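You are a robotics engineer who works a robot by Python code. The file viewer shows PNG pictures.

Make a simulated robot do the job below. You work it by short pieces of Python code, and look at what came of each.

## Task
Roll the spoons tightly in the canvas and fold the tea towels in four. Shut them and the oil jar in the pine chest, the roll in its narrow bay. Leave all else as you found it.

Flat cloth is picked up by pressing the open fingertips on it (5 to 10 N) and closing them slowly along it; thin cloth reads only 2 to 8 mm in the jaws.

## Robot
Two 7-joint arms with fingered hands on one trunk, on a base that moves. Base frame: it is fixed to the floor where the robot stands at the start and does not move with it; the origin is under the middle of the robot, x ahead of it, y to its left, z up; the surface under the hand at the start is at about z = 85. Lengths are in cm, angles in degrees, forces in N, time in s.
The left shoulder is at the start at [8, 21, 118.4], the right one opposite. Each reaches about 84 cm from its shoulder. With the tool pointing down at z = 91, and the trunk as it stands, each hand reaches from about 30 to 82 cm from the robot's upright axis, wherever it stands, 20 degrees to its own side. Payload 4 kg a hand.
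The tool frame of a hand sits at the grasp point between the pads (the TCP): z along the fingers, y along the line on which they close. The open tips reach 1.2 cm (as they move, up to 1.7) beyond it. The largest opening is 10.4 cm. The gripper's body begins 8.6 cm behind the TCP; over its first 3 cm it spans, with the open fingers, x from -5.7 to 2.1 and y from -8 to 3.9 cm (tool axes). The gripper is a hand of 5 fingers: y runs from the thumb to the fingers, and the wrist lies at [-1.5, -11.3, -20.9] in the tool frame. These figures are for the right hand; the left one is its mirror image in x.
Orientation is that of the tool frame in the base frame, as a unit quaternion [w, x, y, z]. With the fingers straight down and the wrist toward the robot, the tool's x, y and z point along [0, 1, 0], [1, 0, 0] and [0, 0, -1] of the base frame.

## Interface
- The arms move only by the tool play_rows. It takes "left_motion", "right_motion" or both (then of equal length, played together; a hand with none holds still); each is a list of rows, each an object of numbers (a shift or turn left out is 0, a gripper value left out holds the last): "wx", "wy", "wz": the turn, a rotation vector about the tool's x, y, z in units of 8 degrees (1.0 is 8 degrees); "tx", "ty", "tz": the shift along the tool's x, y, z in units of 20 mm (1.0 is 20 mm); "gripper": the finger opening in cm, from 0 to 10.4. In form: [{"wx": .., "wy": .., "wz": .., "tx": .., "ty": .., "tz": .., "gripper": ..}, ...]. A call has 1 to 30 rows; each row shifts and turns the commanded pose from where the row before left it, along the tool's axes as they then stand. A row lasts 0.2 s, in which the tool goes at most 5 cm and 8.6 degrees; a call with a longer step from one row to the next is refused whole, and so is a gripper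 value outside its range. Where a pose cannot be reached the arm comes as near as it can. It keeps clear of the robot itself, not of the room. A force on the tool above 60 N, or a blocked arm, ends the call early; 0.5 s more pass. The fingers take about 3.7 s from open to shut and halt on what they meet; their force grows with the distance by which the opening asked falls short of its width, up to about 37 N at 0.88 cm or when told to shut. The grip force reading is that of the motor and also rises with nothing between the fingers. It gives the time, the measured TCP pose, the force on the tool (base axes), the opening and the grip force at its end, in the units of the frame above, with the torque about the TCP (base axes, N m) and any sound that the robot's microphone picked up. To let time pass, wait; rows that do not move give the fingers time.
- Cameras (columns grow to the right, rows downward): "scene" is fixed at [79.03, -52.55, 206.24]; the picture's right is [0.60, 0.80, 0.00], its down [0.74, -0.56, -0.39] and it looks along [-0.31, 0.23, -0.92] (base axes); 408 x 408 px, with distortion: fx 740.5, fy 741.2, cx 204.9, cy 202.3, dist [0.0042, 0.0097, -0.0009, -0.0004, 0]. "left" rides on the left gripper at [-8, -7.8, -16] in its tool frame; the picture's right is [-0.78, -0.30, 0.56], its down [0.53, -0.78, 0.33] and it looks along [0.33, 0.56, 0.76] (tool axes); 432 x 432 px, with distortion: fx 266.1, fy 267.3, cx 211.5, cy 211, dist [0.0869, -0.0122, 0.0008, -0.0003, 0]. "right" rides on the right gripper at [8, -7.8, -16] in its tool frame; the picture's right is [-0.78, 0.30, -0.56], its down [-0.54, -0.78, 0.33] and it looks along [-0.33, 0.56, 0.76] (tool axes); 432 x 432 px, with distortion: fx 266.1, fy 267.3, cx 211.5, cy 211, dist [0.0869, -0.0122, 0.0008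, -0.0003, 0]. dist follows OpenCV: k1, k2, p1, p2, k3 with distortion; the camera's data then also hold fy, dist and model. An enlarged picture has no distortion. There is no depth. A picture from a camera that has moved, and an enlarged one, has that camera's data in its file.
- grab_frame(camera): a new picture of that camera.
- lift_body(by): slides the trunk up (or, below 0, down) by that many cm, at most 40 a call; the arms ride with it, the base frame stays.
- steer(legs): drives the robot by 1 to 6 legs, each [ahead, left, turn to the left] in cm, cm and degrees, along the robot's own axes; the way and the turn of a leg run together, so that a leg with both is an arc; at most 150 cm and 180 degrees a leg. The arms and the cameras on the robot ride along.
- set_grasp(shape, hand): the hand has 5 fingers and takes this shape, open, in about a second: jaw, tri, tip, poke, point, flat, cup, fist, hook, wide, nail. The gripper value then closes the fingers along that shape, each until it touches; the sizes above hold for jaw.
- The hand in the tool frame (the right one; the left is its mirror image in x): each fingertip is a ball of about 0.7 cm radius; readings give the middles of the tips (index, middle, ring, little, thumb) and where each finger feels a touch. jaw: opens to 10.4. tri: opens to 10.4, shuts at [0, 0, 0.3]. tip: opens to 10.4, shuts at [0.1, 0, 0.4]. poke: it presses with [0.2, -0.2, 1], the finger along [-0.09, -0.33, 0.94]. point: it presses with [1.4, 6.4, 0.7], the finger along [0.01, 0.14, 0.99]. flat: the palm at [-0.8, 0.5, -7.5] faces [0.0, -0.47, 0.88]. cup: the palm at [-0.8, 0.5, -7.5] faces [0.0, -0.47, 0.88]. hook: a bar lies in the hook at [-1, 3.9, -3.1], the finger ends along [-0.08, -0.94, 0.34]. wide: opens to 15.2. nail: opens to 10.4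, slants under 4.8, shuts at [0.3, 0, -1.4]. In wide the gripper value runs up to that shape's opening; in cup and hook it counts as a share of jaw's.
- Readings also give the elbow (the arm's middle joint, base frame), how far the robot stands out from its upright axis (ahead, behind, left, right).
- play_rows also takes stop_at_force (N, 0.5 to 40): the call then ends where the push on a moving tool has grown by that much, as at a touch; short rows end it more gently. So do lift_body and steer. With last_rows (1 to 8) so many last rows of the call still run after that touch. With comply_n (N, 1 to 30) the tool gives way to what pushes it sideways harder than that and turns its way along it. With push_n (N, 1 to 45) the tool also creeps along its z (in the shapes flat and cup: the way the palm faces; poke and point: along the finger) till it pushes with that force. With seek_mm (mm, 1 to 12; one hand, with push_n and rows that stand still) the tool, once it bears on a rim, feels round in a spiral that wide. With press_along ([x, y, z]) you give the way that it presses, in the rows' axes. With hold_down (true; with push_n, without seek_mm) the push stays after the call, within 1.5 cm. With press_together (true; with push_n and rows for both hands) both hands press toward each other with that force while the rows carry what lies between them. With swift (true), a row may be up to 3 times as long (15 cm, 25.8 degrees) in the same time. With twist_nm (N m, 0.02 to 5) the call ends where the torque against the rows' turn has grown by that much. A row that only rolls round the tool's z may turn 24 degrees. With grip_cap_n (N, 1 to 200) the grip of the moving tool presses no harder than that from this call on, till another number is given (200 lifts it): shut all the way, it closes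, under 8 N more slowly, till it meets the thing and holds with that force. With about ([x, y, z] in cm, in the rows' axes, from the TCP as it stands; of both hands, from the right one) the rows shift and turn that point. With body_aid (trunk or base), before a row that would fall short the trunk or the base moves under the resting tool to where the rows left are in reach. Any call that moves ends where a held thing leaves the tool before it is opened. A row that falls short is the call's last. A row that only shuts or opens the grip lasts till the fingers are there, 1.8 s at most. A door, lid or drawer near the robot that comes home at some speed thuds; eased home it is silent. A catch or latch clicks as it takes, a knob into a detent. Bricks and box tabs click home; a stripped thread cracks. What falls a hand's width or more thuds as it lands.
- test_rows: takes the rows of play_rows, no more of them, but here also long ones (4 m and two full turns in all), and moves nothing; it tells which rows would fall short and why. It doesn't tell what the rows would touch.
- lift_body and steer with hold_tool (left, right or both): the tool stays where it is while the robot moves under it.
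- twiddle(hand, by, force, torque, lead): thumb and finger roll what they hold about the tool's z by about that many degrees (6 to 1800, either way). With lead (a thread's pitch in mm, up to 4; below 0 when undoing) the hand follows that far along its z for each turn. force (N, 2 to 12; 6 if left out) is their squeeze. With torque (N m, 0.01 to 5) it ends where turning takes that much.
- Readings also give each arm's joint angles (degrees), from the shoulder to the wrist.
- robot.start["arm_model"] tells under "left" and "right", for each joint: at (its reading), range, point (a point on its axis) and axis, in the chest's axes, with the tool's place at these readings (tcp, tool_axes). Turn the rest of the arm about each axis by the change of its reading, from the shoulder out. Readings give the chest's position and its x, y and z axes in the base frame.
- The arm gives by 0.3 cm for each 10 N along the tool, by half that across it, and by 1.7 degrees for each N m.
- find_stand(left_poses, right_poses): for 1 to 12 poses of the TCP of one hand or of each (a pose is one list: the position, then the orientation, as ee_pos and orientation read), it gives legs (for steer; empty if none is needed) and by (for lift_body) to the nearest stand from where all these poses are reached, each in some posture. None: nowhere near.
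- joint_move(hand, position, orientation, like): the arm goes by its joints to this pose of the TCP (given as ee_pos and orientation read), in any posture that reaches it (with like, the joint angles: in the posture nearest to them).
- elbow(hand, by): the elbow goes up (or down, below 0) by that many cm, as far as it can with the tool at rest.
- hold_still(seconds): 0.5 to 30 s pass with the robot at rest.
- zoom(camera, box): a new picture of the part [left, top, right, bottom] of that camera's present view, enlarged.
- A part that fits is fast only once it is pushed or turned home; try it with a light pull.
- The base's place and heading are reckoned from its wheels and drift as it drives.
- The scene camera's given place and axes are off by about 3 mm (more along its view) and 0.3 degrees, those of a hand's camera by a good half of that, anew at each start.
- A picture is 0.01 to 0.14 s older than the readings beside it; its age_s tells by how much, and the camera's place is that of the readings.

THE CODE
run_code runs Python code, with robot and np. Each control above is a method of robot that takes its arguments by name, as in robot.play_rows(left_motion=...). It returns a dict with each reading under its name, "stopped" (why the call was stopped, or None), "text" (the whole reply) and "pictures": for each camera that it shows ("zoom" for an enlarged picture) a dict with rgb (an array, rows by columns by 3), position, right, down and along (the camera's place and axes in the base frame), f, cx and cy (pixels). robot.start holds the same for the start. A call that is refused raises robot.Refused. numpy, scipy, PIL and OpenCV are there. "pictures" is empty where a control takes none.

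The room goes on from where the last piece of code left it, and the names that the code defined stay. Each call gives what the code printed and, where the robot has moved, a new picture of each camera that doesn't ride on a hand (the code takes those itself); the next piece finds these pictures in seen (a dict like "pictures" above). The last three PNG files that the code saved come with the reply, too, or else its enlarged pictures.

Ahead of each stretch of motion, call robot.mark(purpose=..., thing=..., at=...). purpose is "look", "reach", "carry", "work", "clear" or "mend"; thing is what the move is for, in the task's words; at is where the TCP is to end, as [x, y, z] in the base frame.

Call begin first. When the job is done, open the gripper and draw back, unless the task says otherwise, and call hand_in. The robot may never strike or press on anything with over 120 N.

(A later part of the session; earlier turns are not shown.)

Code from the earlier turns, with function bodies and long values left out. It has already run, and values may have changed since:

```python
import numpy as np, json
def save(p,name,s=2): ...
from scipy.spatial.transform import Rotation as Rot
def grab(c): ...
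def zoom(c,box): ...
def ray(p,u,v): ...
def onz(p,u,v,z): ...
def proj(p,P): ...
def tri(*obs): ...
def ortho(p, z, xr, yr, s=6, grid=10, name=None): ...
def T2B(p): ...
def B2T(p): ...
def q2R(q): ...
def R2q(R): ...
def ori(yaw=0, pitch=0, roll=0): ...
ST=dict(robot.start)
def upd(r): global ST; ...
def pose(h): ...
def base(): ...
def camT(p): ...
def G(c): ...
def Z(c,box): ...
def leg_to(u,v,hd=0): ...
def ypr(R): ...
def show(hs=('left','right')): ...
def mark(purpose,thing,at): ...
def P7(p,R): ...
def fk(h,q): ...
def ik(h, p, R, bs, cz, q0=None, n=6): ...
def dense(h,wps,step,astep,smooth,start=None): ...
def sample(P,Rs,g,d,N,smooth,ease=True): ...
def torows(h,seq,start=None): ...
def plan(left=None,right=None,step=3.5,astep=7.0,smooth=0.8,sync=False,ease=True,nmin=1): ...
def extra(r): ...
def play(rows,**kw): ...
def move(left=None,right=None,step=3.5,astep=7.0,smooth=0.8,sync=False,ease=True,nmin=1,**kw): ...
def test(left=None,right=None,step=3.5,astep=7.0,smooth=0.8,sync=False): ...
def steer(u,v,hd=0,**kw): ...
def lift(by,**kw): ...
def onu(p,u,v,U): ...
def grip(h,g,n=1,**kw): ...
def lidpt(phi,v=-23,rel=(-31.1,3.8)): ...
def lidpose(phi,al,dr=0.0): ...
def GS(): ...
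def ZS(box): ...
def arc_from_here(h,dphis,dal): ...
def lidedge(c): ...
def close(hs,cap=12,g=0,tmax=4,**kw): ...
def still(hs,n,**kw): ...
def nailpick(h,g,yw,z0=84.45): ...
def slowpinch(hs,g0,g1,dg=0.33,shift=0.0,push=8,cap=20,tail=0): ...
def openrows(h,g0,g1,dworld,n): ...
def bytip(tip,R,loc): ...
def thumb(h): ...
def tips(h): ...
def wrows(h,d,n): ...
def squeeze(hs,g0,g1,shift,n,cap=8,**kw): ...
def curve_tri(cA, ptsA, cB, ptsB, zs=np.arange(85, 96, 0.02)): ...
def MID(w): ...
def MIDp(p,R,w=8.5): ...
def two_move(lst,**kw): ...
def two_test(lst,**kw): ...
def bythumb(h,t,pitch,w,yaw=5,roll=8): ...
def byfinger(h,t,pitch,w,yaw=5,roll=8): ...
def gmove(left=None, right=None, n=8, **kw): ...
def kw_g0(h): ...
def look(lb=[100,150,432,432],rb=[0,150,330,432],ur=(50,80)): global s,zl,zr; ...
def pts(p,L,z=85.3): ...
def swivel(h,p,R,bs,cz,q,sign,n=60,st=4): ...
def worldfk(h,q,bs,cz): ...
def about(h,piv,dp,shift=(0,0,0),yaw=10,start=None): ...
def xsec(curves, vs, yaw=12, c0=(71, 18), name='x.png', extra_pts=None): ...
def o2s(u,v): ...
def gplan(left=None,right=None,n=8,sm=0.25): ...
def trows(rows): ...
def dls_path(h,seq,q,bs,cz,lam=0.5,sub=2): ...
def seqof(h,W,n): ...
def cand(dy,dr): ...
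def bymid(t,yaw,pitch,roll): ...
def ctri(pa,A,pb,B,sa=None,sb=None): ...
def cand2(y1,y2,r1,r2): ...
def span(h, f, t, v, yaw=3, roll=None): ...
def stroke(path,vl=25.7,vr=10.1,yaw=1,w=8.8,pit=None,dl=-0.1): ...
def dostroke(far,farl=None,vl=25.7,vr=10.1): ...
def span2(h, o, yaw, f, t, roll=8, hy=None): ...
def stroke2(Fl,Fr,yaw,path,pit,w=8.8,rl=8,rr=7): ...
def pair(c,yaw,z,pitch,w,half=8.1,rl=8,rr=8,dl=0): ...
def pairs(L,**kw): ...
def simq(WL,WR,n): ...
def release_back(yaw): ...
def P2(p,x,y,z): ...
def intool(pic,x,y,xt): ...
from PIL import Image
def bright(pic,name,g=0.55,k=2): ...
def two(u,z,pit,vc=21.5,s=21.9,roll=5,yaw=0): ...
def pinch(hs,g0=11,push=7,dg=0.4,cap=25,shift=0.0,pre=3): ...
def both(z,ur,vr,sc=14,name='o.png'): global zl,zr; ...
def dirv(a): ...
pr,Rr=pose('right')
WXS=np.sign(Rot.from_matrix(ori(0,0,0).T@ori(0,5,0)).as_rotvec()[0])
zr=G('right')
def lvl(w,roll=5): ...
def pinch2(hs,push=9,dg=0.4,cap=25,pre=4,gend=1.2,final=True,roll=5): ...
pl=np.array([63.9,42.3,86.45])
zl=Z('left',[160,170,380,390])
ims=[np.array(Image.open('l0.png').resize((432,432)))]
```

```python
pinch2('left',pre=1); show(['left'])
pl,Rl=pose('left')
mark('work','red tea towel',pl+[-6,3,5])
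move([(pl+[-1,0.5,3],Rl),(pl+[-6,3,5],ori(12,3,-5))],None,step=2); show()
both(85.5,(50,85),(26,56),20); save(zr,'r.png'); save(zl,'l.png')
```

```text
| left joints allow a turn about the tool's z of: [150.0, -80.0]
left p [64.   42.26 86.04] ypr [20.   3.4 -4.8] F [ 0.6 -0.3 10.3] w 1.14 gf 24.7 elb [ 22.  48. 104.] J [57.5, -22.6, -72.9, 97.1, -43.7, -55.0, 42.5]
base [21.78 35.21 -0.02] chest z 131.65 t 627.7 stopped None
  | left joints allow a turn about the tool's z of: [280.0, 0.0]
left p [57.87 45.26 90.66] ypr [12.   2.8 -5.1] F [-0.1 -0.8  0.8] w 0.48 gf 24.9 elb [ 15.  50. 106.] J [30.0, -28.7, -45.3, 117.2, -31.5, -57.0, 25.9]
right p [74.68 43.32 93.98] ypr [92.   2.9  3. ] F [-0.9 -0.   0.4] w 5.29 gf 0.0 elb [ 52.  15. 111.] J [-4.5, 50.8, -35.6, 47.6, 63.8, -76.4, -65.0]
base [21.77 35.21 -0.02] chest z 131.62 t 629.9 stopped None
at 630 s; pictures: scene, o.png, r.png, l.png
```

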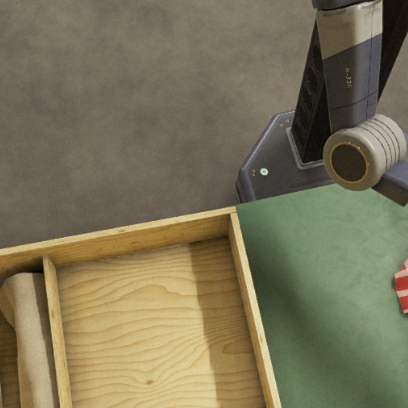

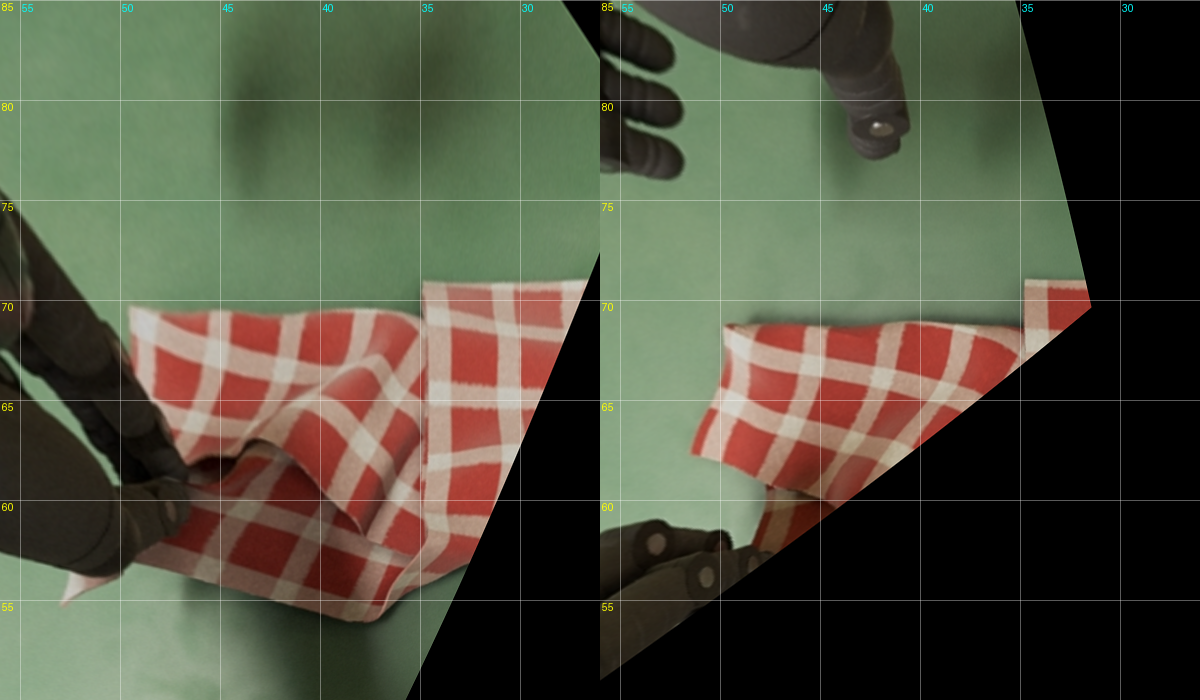

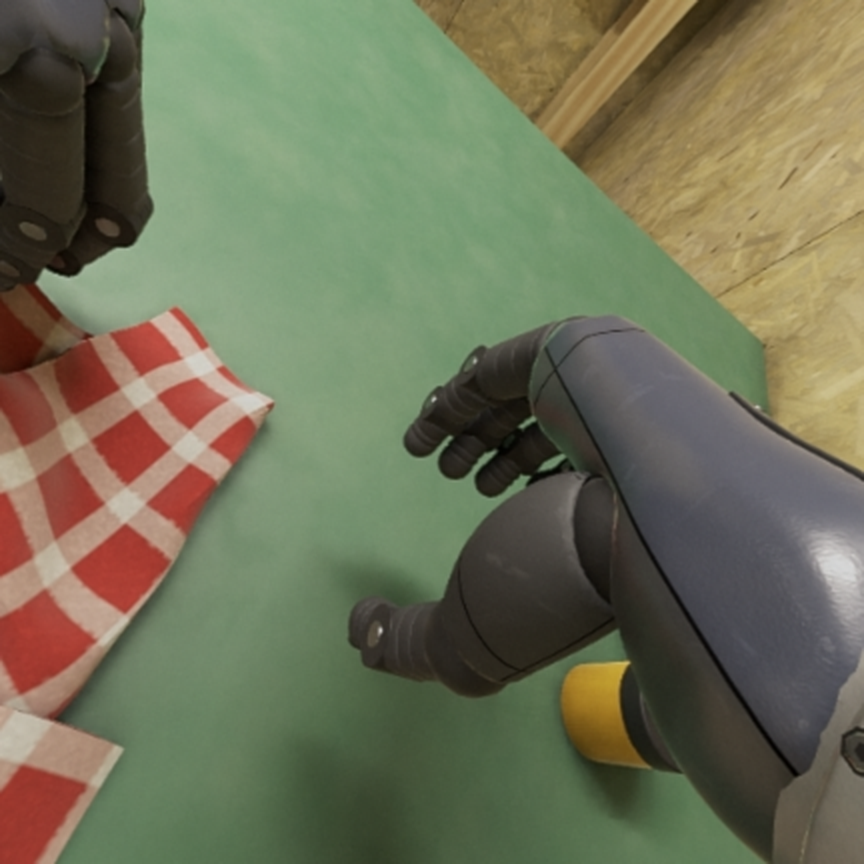

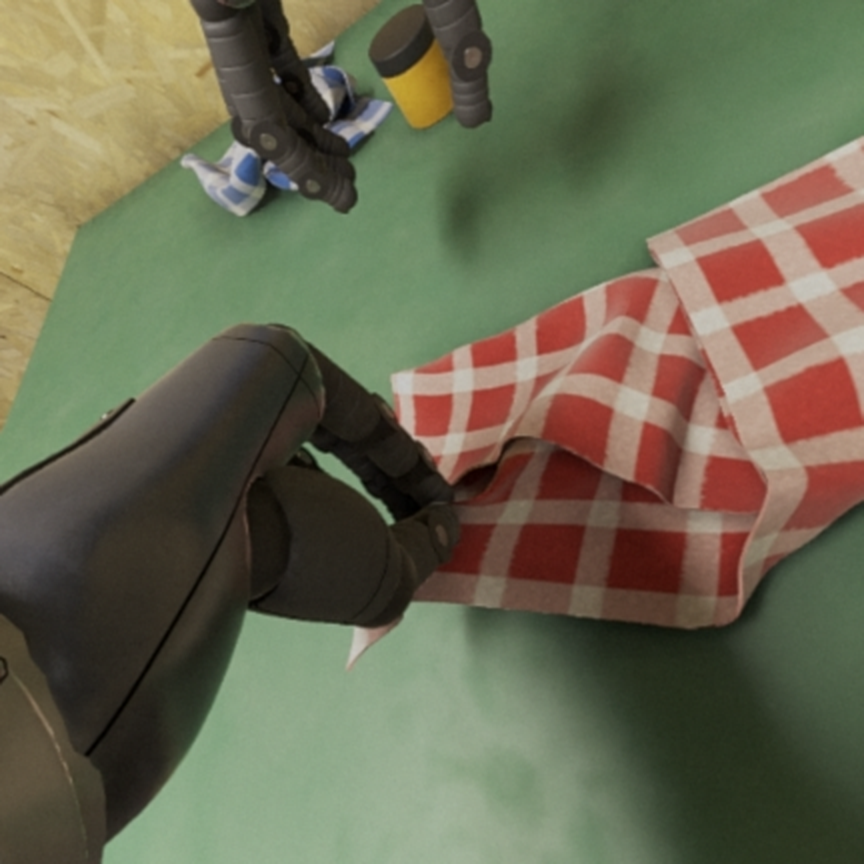

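```python
WL=[(np.array([58.5,47,102.]),ori(-15,3,-5)),(np.array([60,48,115.]),ori(-60,3,-5)),(np.array([61,46,125.]),ori(-105,3,-5))]
WR=[(np.array([72,34,101.]),ori(65,2,10)),(np.array([65,23,104.]),ori(30,1,28)),(np.array([60,20,104.]),ori(0,0,45))]
simq([w+(0,) for w in WL],[w+(5,) for w in WR],21)
rows=plan(WL,WR,step=3,astep=7,sync=True); print(len(rows['left_motion']))
mark('work','red tea towel',WL[-1][0])
if trows(rows):
    play(rows); show()
    zr=G('right'); zl=G('left'); save(zr,'r.png'); save(zl,'l.png')
```

```text
left
[[  30.   -5.  -38.  133.    6.  -89.   -5.]
 [  30.   41.  -25.  118.   66. -117.  -14.]
 [  17.   68.  -22.   88.   95. -128.  -33.]]
right
[[ 12.  40. -33.  79.  54. -87. -33.]
 [ 32.  21. -23. 105.  51. -98.  -9.]
 [ 42.  -4. -14. 122.  51. -93.   2.]]
18
  | left joints allow a turn about the tool's z of: [60.0, -100.0] / right joints allow a turn about the tool's z of: [50.0, -200.0]
left p [ 61.12  46.06 124.96] ypr [-104.8    3.2   -5. ] F [-0.6  1.8  1.4] w 0.41 gf 25.0 elb [ 53.  74. 125.] J [34.3, 79.4, -47.5, 89.5, 113.5, -107.5, -38.0]
right p [ 59.97  20.07 104.04] ypr [-0.1 -0.  44.8] F [-1.6 -2.4 -0.7] w 5.29 gf 0.0 elb [ 26.  17. 102.] J [41.3, -4.3, -11.3, 122.3, 51.4, -93.3, 0.9]
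base [21.77 35.21 -0.02] chest z 131.72 t 634.6 stopped None
at 635 s; pictures: scene, r.png, l.png
```

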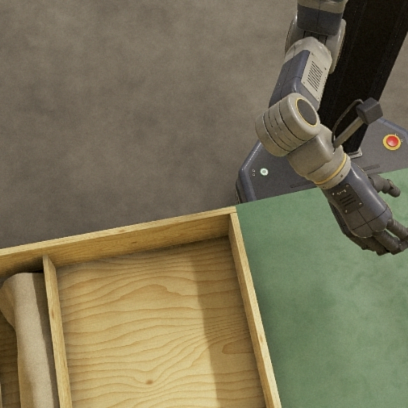

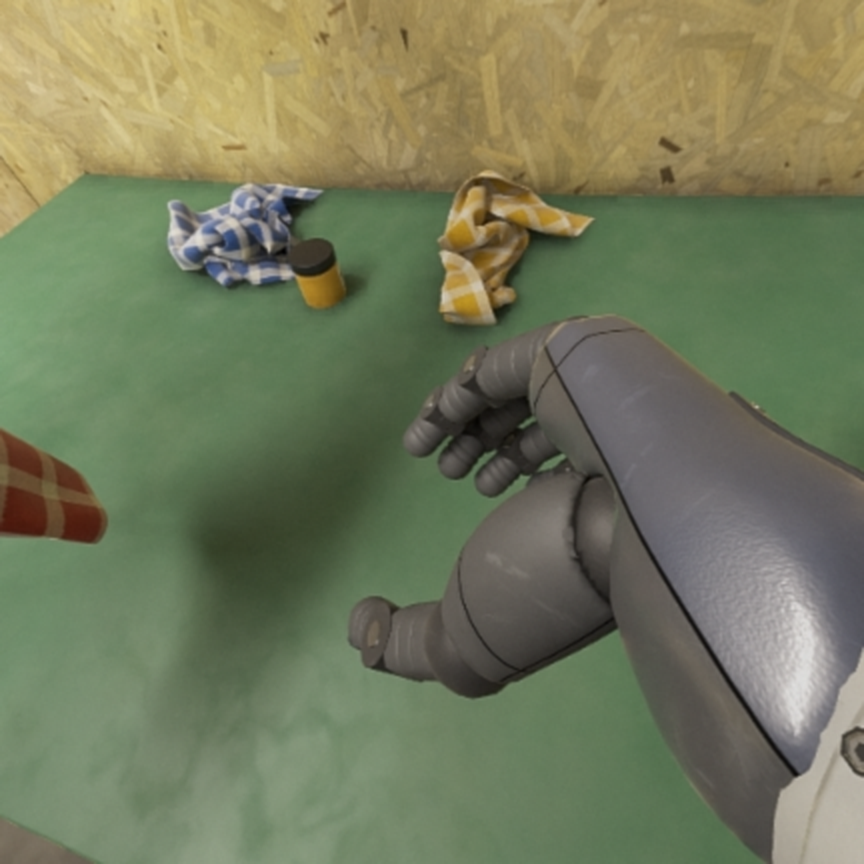

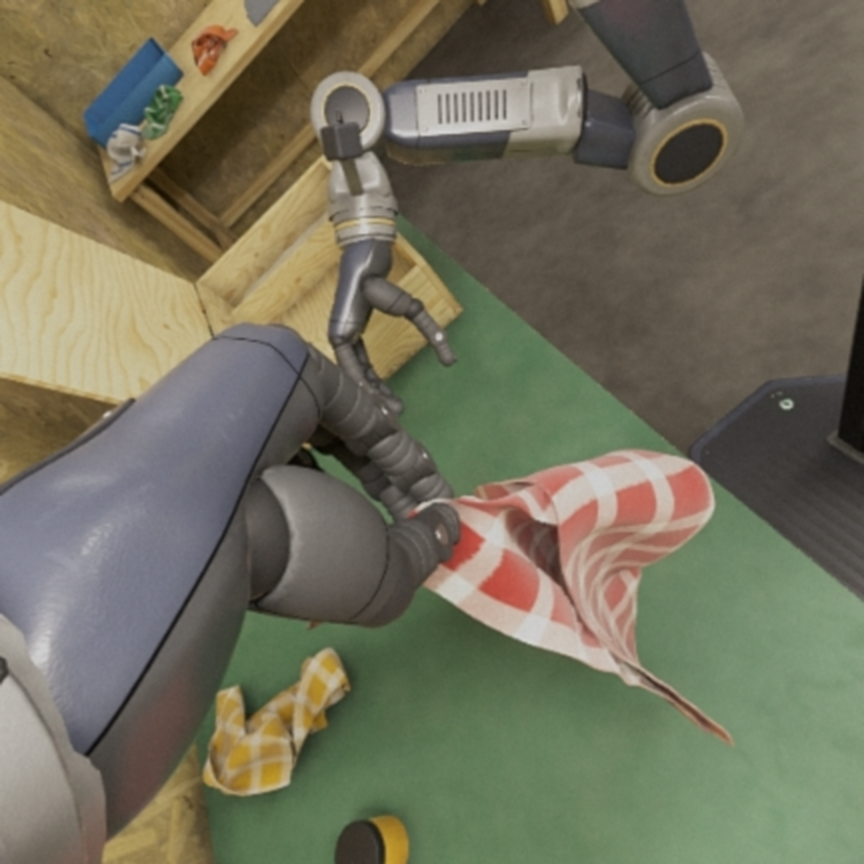

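```python
WR=[(np.array([60,29,104.]),ori(22,0,65))]
simq(None,[w+(5,) for w in WR],6)
rows=plan(None,WR,step=3,astep=6)
mark('reach','red tea towel',WR[-1][0])
if trows(rows):
    play(rows); show(['right'])
    zr=G('right'); bright(zr,'r.png',0.75); zl=G('left'); save(zl,'l.png')
```

```text
right
[[ 34.   4. -19. 101.  72. -92.  -0.]]
  | right joints allow a turn about the tool's z of: [190.0, -150.0]
right p [ 59.96  28.94 104.06] ypr [22.1  0.2 65. ] F [-1.4 -4.1 -0.2] w 5.29 gf 0.1 elb [ 29.  14. 102.] J [33.9, 3.3, -17.5, 102.4, 71.7, -93.7, -0.8]
base [21.77 35.21 -0.02] chest z 131.72 t 636.9 stopped None
at 637 s; pictures: scene, r.png, l.png
```

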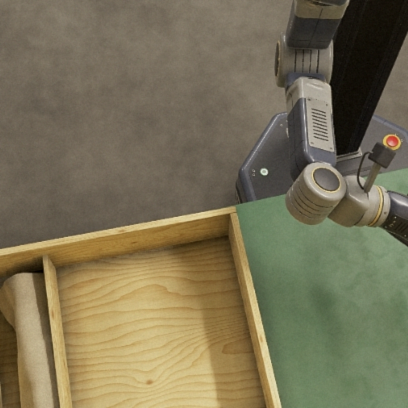

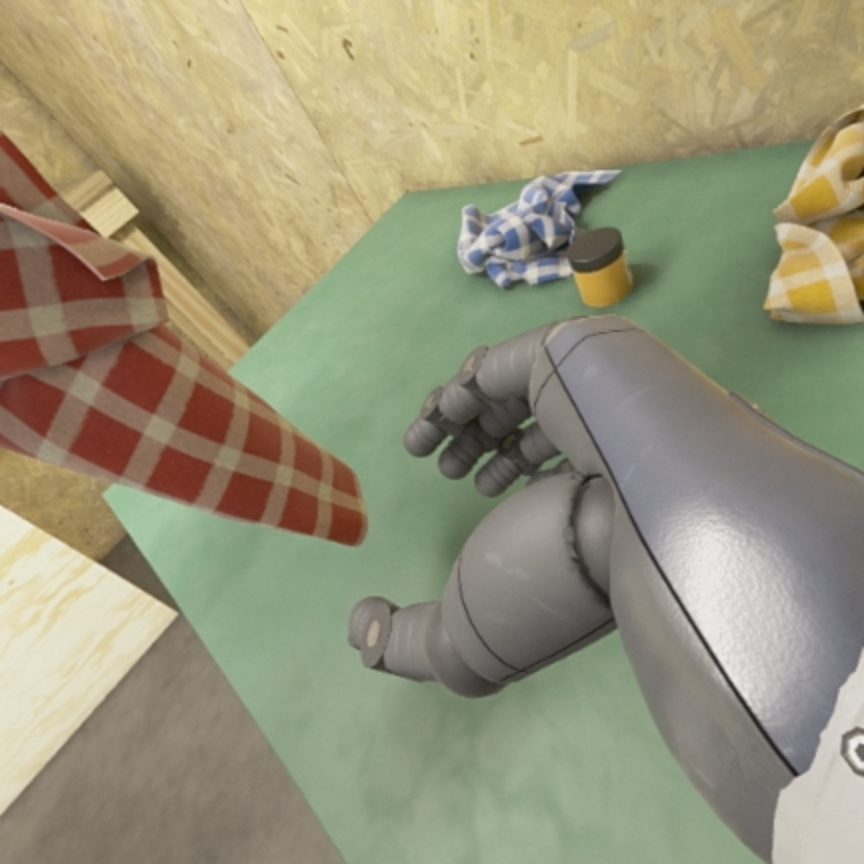

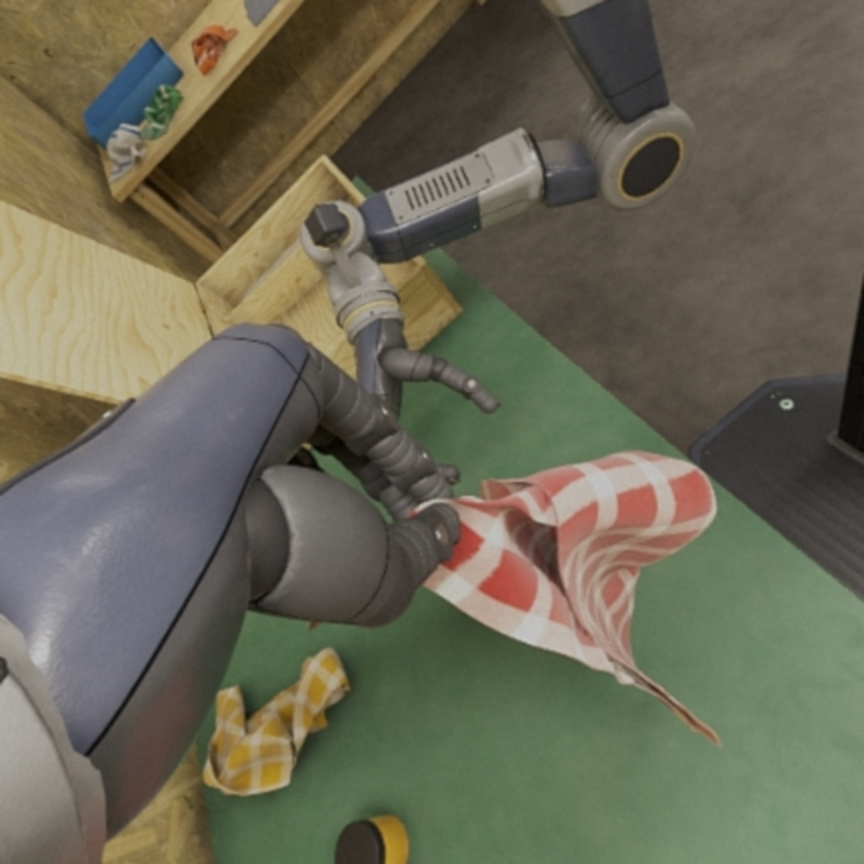

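```python
a=Z('right',[0,70,130,200]); bright(a,'zr.png',0.6,2)
b=Z('left',[215,205,315,305]); bright(b,'zl.png',0.8,2)
for nm,q in (('D',(105,280)),('fold',(150,260)),('low',(165,322))):
    print(nm,tri((zr,q[0]/2,q[1]/2),(zl,483/2,485/2)))
    for v in (36,39,42,45):
        o,d=ray(zr,q[0]/2,q[1]/2); X=o+d*(v-o[1])/d[1]; print('   ',X.round(1),(np.array(proj(zl,X))*2).round(0))
```

```text
D (array([ 60.29,  39.66, 114.2 ]), [0.02, 0.02])
    [ 59.8  36.  114.8] [[452. 437.]]
    [ 60.2  39.  114.3] [[477. 476.]]
    [ 60.6  42.  113.8] [[504. 520.]]
    [ 61.1  45.  113.3] [[534. 569.]]
fold (array([ 61.13,  39.12, 113.7 ]), [0.82, 0.82])
    [ 61.3  36.  114.4] [[438. 455.]]
    [ 61.9  39.  113.9] [[459. 498.]]
    [ 62.6  42.  113.3] [[482. 545.]]
    [ 63.2  45.  112.8] [[508. 598.]]
low (array([ 60.52,  38.39, 112.09]), [0.0, 0.0])
    [ 60.1  36.  112.7] [[463. 453.]]
    [ 60.6  39.  111.9] [[488. 494.]]
    [ 61.1  42.  111.1] [[516. 538.]]
    [ 61.6  45.  110.3] [[546. 587.]]
at 637 s; pictures: zr.png, zl.png
```

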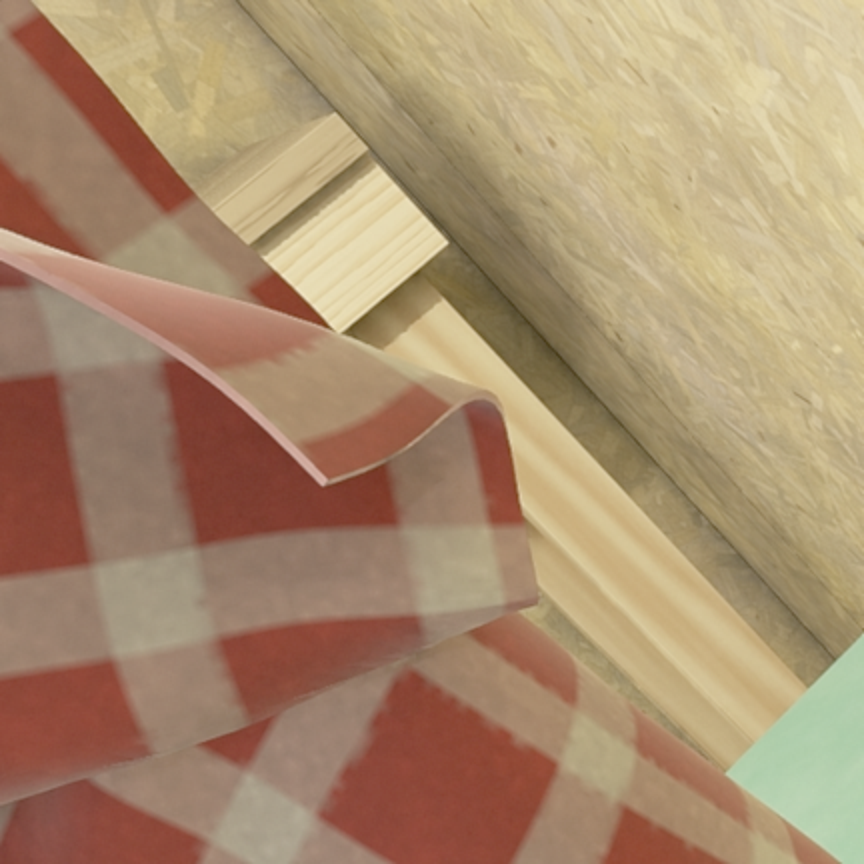

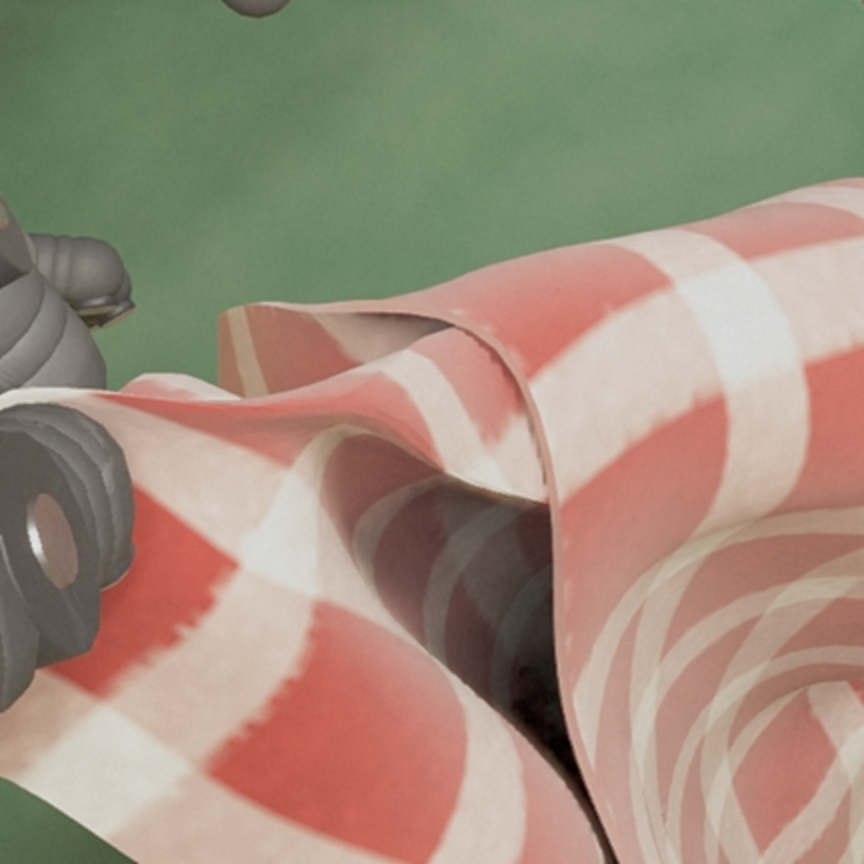

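```python
ka=864/a['rgb'].shape[0]; kb=864/b['rgb'].shape[0]
def match(pa,ka,A,pb,kb,B):
    B=np.array(B,float); t=np.linspace(0,len(B)-1,200); Bs=np.c_[np.interp(t,range(len(B)),B[:,0]),np.interp(t,range(len(B)),B[:,1])]
    for q in A:
        res=[tri((pa,q[0]/ka,q[1]/ka),(pb,x/kb,y/kb)) for x,y in Bs]; i=int(np.argmin([r[1][0] for r in res]))
        print(q,Bs[i].round(0),res[i][0].round(2),res[i][1])
match(a,ka,[(325,485),(200,370),(100,305),(0,250)],b,kb,[(235,304),(380,307),(460,320),(520,380),(550,480),(565,680)])
match(a,ka,[(420,435),(490,397),(537,603)],b,kb,[(245,303),(220,315),(220,390),(225,450)])
```

```text
(325, 485) [235. 304.] [ 60.05  39.43 114.19] [0.01, 0.01]
(200, 370) [235. 304.] [ 60.01  40.31 115.67] [0.14, 0.14]
(100, 305) [235. 304.] [ 59.88  40.93 116.65] [0.12, 0.12]
(0, 250) [235. 304.] [ 59.72  41.5  117.56] [0.06, 0.06]
(420, 435) [225. 447.] [ 61.42  40.68 113.72] [0.01, 0.01]
(490, 397) [225. 450.] [ 61.89  40.46 113.48] [0.43, 0.43]
(537, 603) [220. 317.] [ 60.56  38.14 112.09] [0.0, 0.0]
at 637 s; pictures: none, as the robot has not moved
```

```python
WR=[(np.array([60.3,33.0,115.0]),ori(5,30,75),4.0)]
simq(None,WR,8)
rows=plan(None,WR,step=2.5,astep=6)
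mark('reach','red tea towel',WR[-1][0])
if trows(rows):
    play(rows); show(['right']); print(tips('right'))
    zr2=G('right'); bright(zr2,'r.png',0.7); zl=G('left'); save(zl,'l.png')
```

```text
right
[[ 32. -11. -21. 116.  87. -68. -18.]]
  | right joints allow a turn about the tool's z of: [150.0, -180.0]
right p [ 60.37  33.02 114.99] ypr [ 4.7 29.9 75. ] F [-2.  -2.5 -1.5] w 4.06 gf 0.0 elb [ 23.  19. 103.] J [32.3, -12.0, -19.8, 117.0, 87.4, -68.6, -18.5]
base [21.77 35.21 -0.02] chest z 131.72 t 639.1 stopped None
[[ 62.46  33.75 116.75]
 [ 63.34  33.33 115.34]
 [ 64.23  32.62 114.02]
 [ 65.11  31.14 113.17]
 [ 58.02  33.07 113.71]]
at 639 s; pictures: scene, r.png, l.png
```

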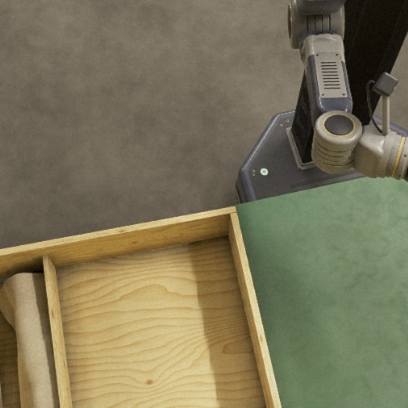

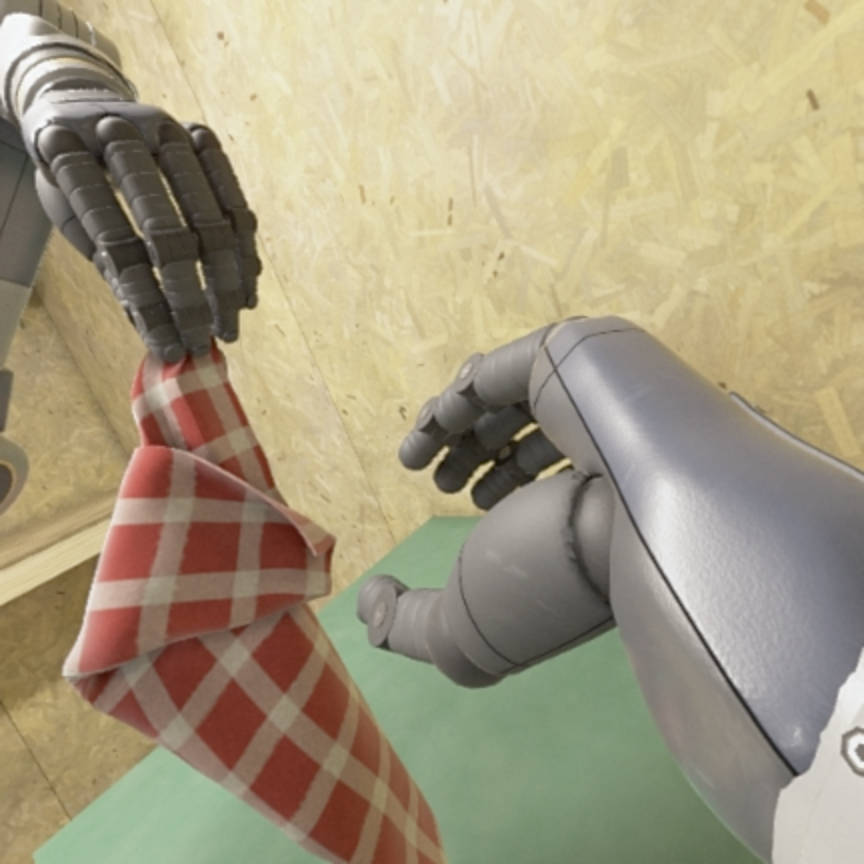

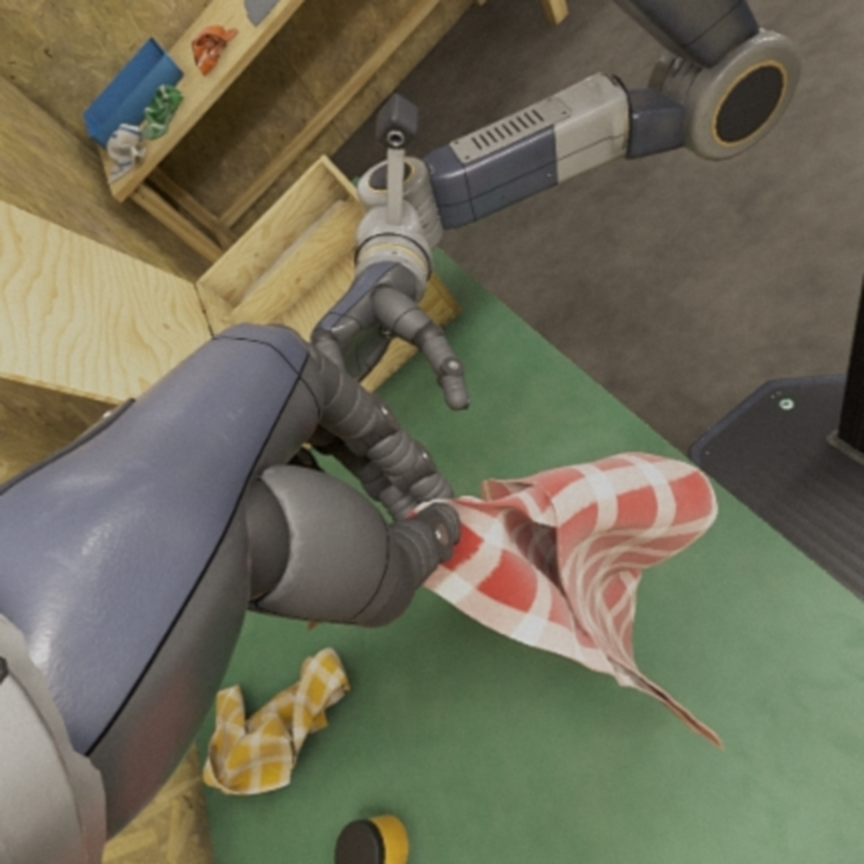

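```python
a2=Z('right',[100,220,200,320]); bright(a2,'zr.png',0.6,2)
for nm,q1,q2 in (('D',(325,485),(318,557)),('fold',(490,397),(335,540)),('low',(537,603),(329,596))):
    print(nm,tri((a,q1[0]/ka,q1[1]/ka),(zr2,q2[0]/2,q2[1]/2)))
print('top',tri((zr2,140/2,447/2),(zl,553/2,520/2)))
```

```text
D (array([ 59.95,  39.25, 114.05]), [0.19, 0.19])
fold (array([ 62.59,  41.95, 113.17]), [0.13, 0.13])
low (array([ 61.17,  42.25, 110.87]), [0.12, 0.12])
top (array([ 58.14,  47.14, 121.05]), [0.02, 0.02])
at 639 s; pictures: zr.png
```

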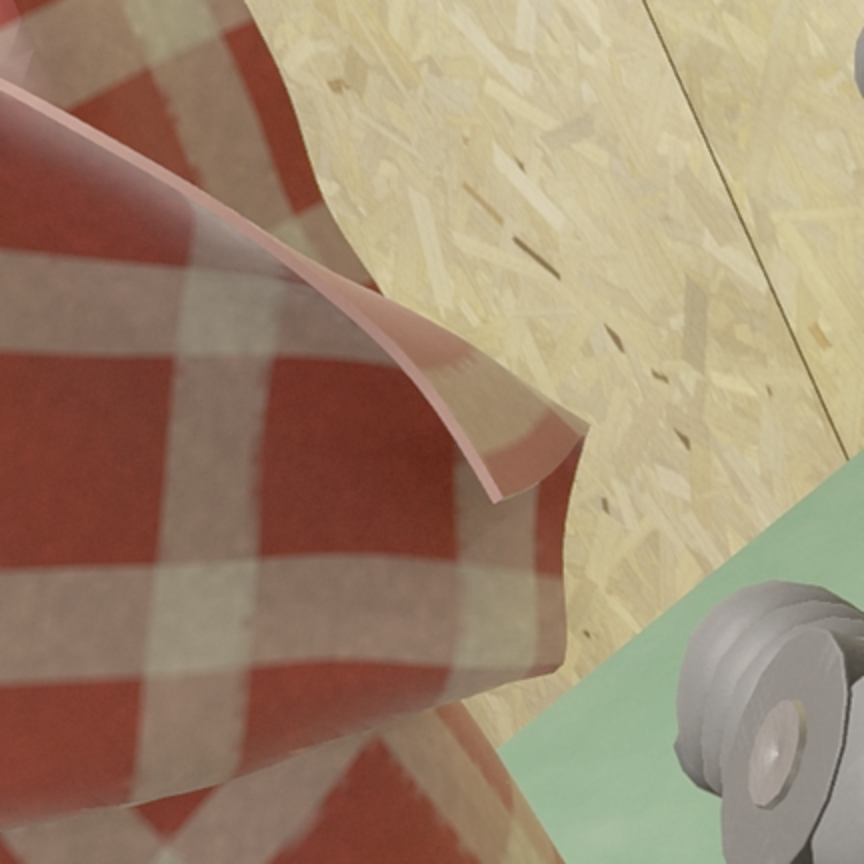

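```python
R=ori(-22,28,85); T=np.array([60.8,40.7,114.7])
WR=[(T-R[:,2]*4.0,R,3.8),(T,R,3.6)]
simq(None,WR,10)
rows=gplan(None,WR,10)
mark('reach','red tea towel',T)
if trows(rows):
    play(rows); a=G('right'); bright(a,'r0.png',0.7)
    close('right',25,0,1); show()
    zr=G('right'); bright(zr,'r.png',0.7); zl=G('left'); save(zl,'l.png')
```

```text
right
[[ 32. -39. -34. 121.  94. -39. -46.]
 [ 35. -36. -44. 116.  92. -32. -49.]]
  | right joints allow a turn about the tool's z of: [10.0, 0.0]
  | right joints allow a turn about the tool's z of: [10.0, 0.0]
left p [ 61.11  46.12 124.96] ypr [-104.7    3.3   -5. ] F [-0.2  2.1  2. ] w 0.41 gf 24.6 elb [ 53.  74. 125.] J [34.2, 79.5, -47.5, 89.3, 113.6, -107.5, -38.0]
right p [ 60.7   40.68 114.73] ypr [-22.   28.   85.2] F [-2.8 -3.2 -0.6] w 0.0 gf 25.0 elb [ 13.  23. 108.] J [30.4, -34.6, -41.2, 117.4, 94.7, -30.1, -49.0]
base [21.77 35.21 -0.02] chest z 131.63 t 645.4 stopped None
at 646 s; pictures: scene, r0.png, r.png, l.png
```

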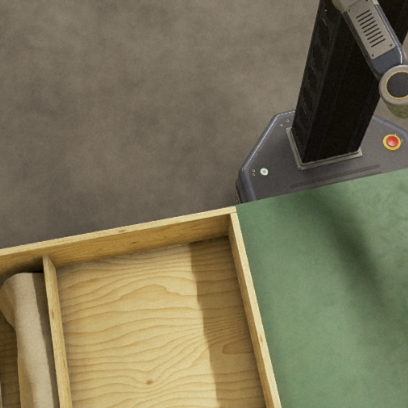

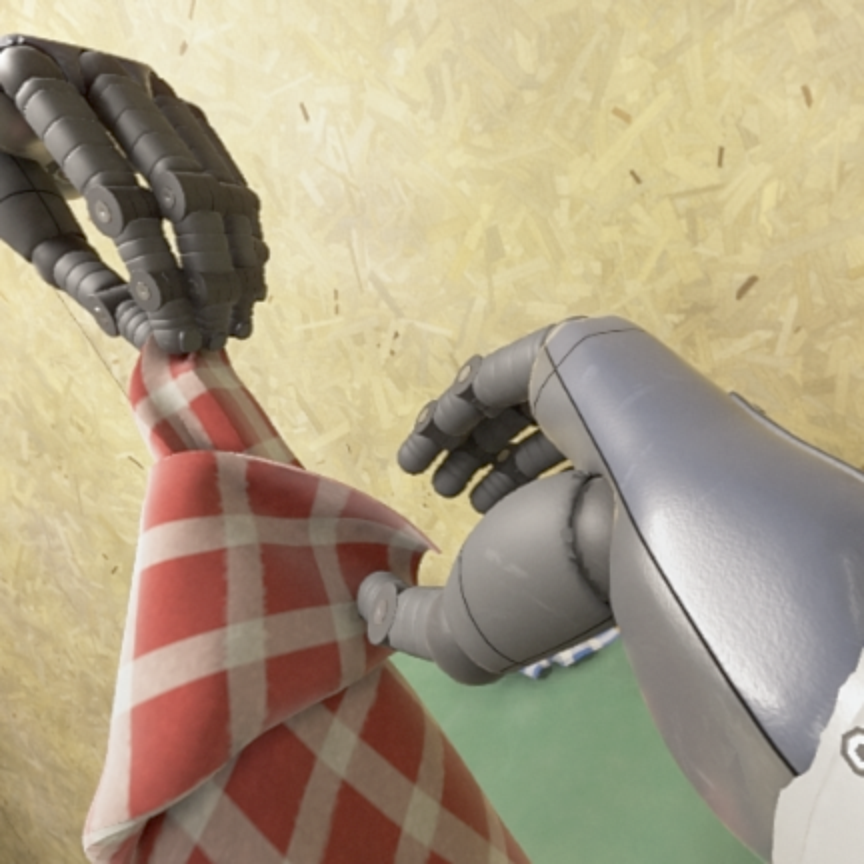

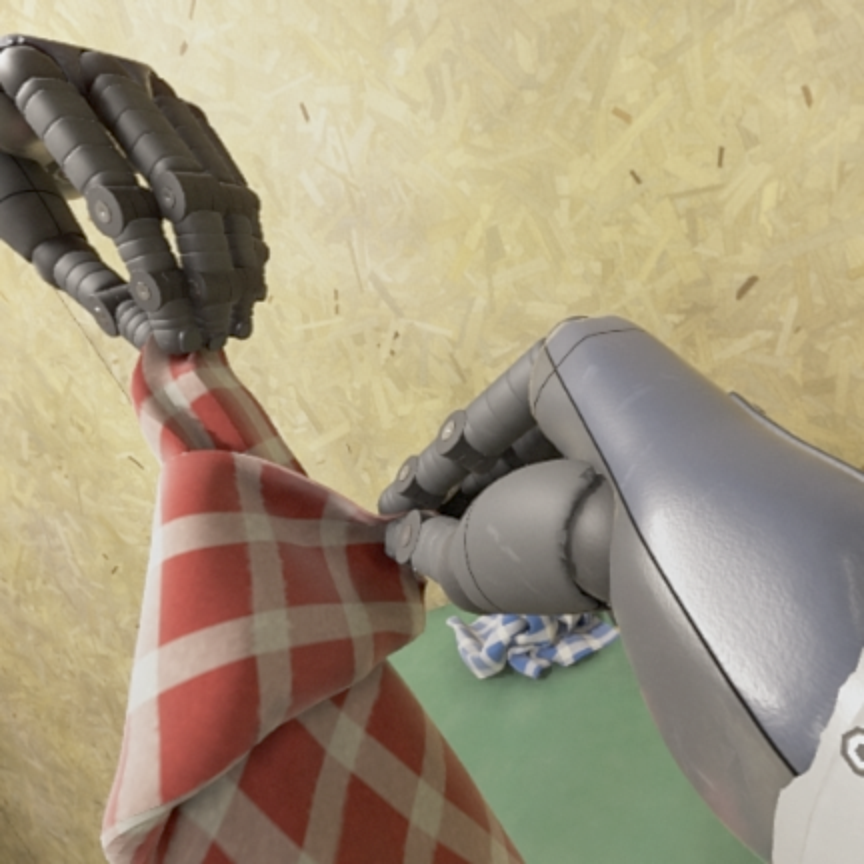

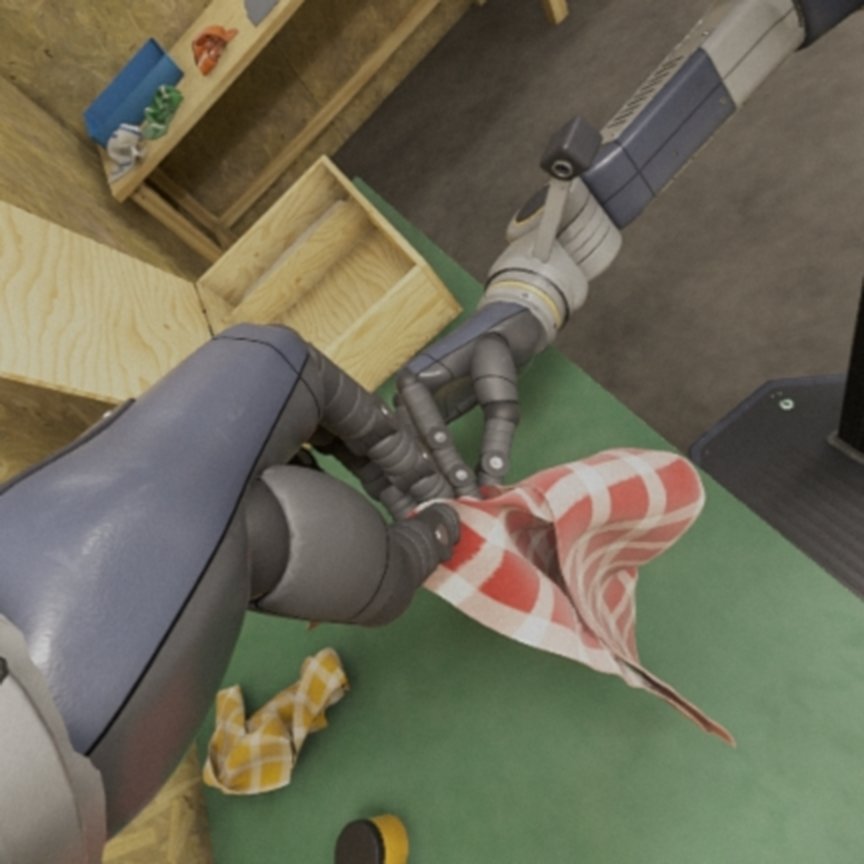

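```python
WL=[(np.array([63,47,124.5]),ori(-75,6,-8)),(np.array([66,48,123.]),ori(-45,10,-12))]
WR=[(np.array([64,33,116.]),ori(-10,20,70)),(np.array([66,27.5,122.]),ori(0,15,45))]
simq([w+(0,) for w in WL],[w+(0,) for w in WR],14)
rows=plan(WL,WR,step=1.8,astep=5,sync=True); print(len(rows['left_motion']))
mark('work','red tea towel',WR[-1][0])
if trows(rows):
    play(rows); show()
    zr=G('right'); bright(zr,'r.png',0.7); zl=G('left'); save(zl,'l.png')
```

```text
left
[[ 44.  76. -48.  97. 105. -96. -18.]
 [ 52.  71. -51. 108.  89. -85.   6.]]
right
[[ 35. -13. -33. 127.  56. -52.   8.]
 [ 35.  31. -32. 129.  48. -85.  41.]]
13
  | left joints allow a turn about the tool's z of: [130.0, -110.0] / right joints allow a turn about the tool's z of: [110.0, -220.0]
left p [ 66.02  47.91 123.01] ypr [-45.3  10.1 -11.8] F [-1.4 -1.3  2.3] w 0.4 gf 24.9 elb [ 45.  80. 121.] J [53.3, 72.3, -52.6, 109.0, 90.7, -82.4, 7.1]
right p [ 66.05  27.38 122.06] ypr [ 0.1 15.  44.8] F [-2.9 -1.9 -0.4] w 0.0 gf 25.1 elb [ 41.   6. 105.] J [34.5, 30.5, -28.8, 129.9, 48.5, -87.3, 40.3]
base [21.77 35.21 -0.02] chest z 131.68 t 649.4 stopped None
at 650 s; pictures: scene, r.png, l.png
```

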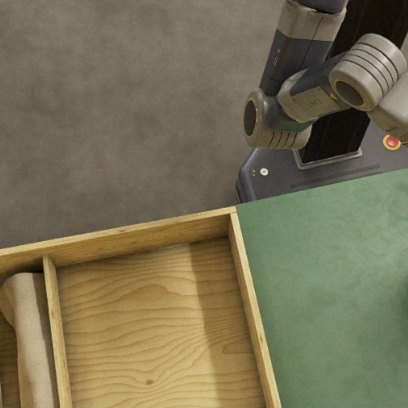

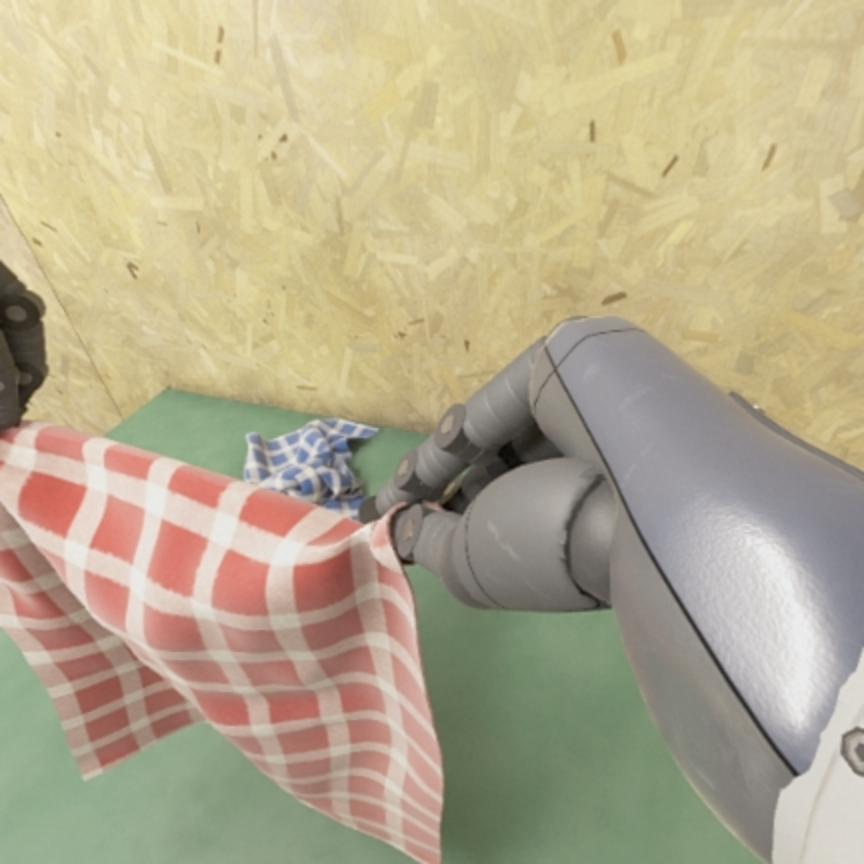

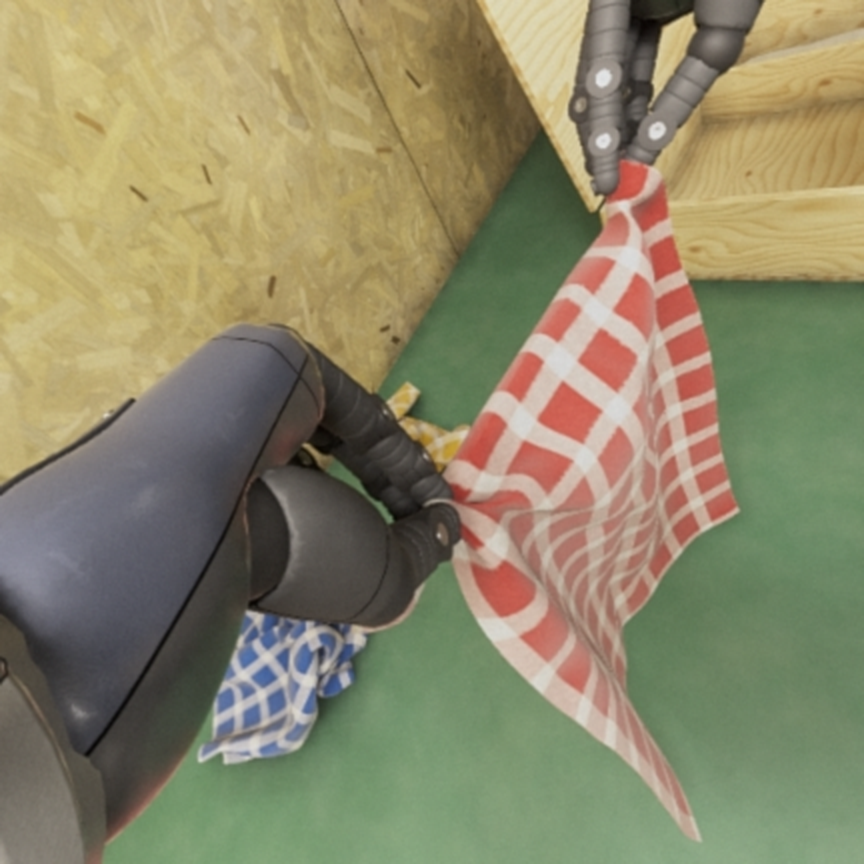

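```python
mark('work','red tea towel',(73,16,88))
move([(np.array([66,48.6,120.]),ori(-28,8,-10))],[(np.array([66,27.0,123.5]),ori(0,10,35))],step=1.5,astep=5,sync=True)
steer(7,27,0); show()
zr=G('right'); bright(zr,'r.png',0.7); zl=G('left'); save(zl,'l.png')
def hold2(u,z,du,dz,pit,rr): return (np.array([u-du,39.6,z-dz]),ori(-25,pit,-8)),(np.array([u,18.0,z]),ori(0,pit,rr))
P=[(44,122,0,3.6,12,30),(43,113,0,3.8,12,28),(52,107,1.5,3.4,8,25),(62,97.5,2.8,2.6,4,22),(70,90,3.8,1.0,0,18),(74.5,87.6,4.2,0,0,15)]
WL=[hold2(*x)[0] for x in P]; WR=[hold2(*x)[1] for x in P]
simq([w+(0,) for w in WL],[w+(0,) for w in WR],24)
rows=plan(WL,WR,step=2.6,astep=5,sync=True); print(len(rows['left_motion']),trows(rows))
```

```text
| left joints allow a turn about the tool's z of: [170.0, -110.0] / right joints allow a turn about the tool's z of: [110.0, -220.0]
left p [ 50.73  40.27 120.03] ypr [-28.1   7.8  -9.8] F [-1.1 -0.5  1.4] w 0.29 gf 24.8 elb [ 29.  73. 121.] J [56.4, 72.0, -59.4, 119.0, 74.5, -80.9, 28.5]
right p [ 50.67  18.73 123.48] ypr [-0.3 10.2 35.1] F [-2.6 -1.9 -0.8] w 0.0 gf 24.7 elb [ 32.  -5. 110.] J [30.2, 46.1, -29.8, 128.0, 46.6, -100.7, 50.9]
base [ 6.46 27.67 -0.32] chest z 131.67 t 653.8 stopped None
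left
[[ 63.  67. -63. 137.  66. -82.  39.]
 [ 81.  49. -94. 139.  44. -70.  27.]
 [ 69.  48. -91. 119.  43. -64.  22.]
 [ 53.  48. -87.  91.  47. -51.  14.]
 [ 36.  52. -82.  64.  59. -43.   3.]
 [ 26.  55. -77.  48.  68. -40.  -6.]]
right
[[  33.   43.  -32.  142.   46. -109.   53.]
 [  46.    4.  -48.  144.   23.  -93.   23.]
 [  42.   15.  -49.  122.   23.  -81.   25.]
 [  33.   26.  -49.   92.   25.  -63.   26.]
 [  20.   40.  -48.   60.   31.  -49.   25.]
 [  11.   48.  -46.   40.   35.  -41.   22.]]
TEST right hand would fall short: row 5, 6 (row 5: the arm would meet the robot's body; short by 1.5 cm and 0.0 degrees; another posture of the arm reaches the last pose; with body_aid the robot looks for a place from which the rows are in reach)
left fingertips at the last pose, as now bent (base frame): [[80.6, 6.7, 87.3], [81.7, 8.1, 87.1], [82.7, 9.5, 87.1], [84.0, 10.4, 88.2], [79.9, 7.7, 87.7]]
right fingertips at the last pose, as now bent (base frame): [[76.5, -12.8, 87.3], [75.2, -14.4, 86.8], [74.5, -15.8, 86.7], [73.9, -17.4, 87.6], [75.4, -13.3, 87.3]]
23 False
at 655 s; pictures: scene, r.png, l.png
```

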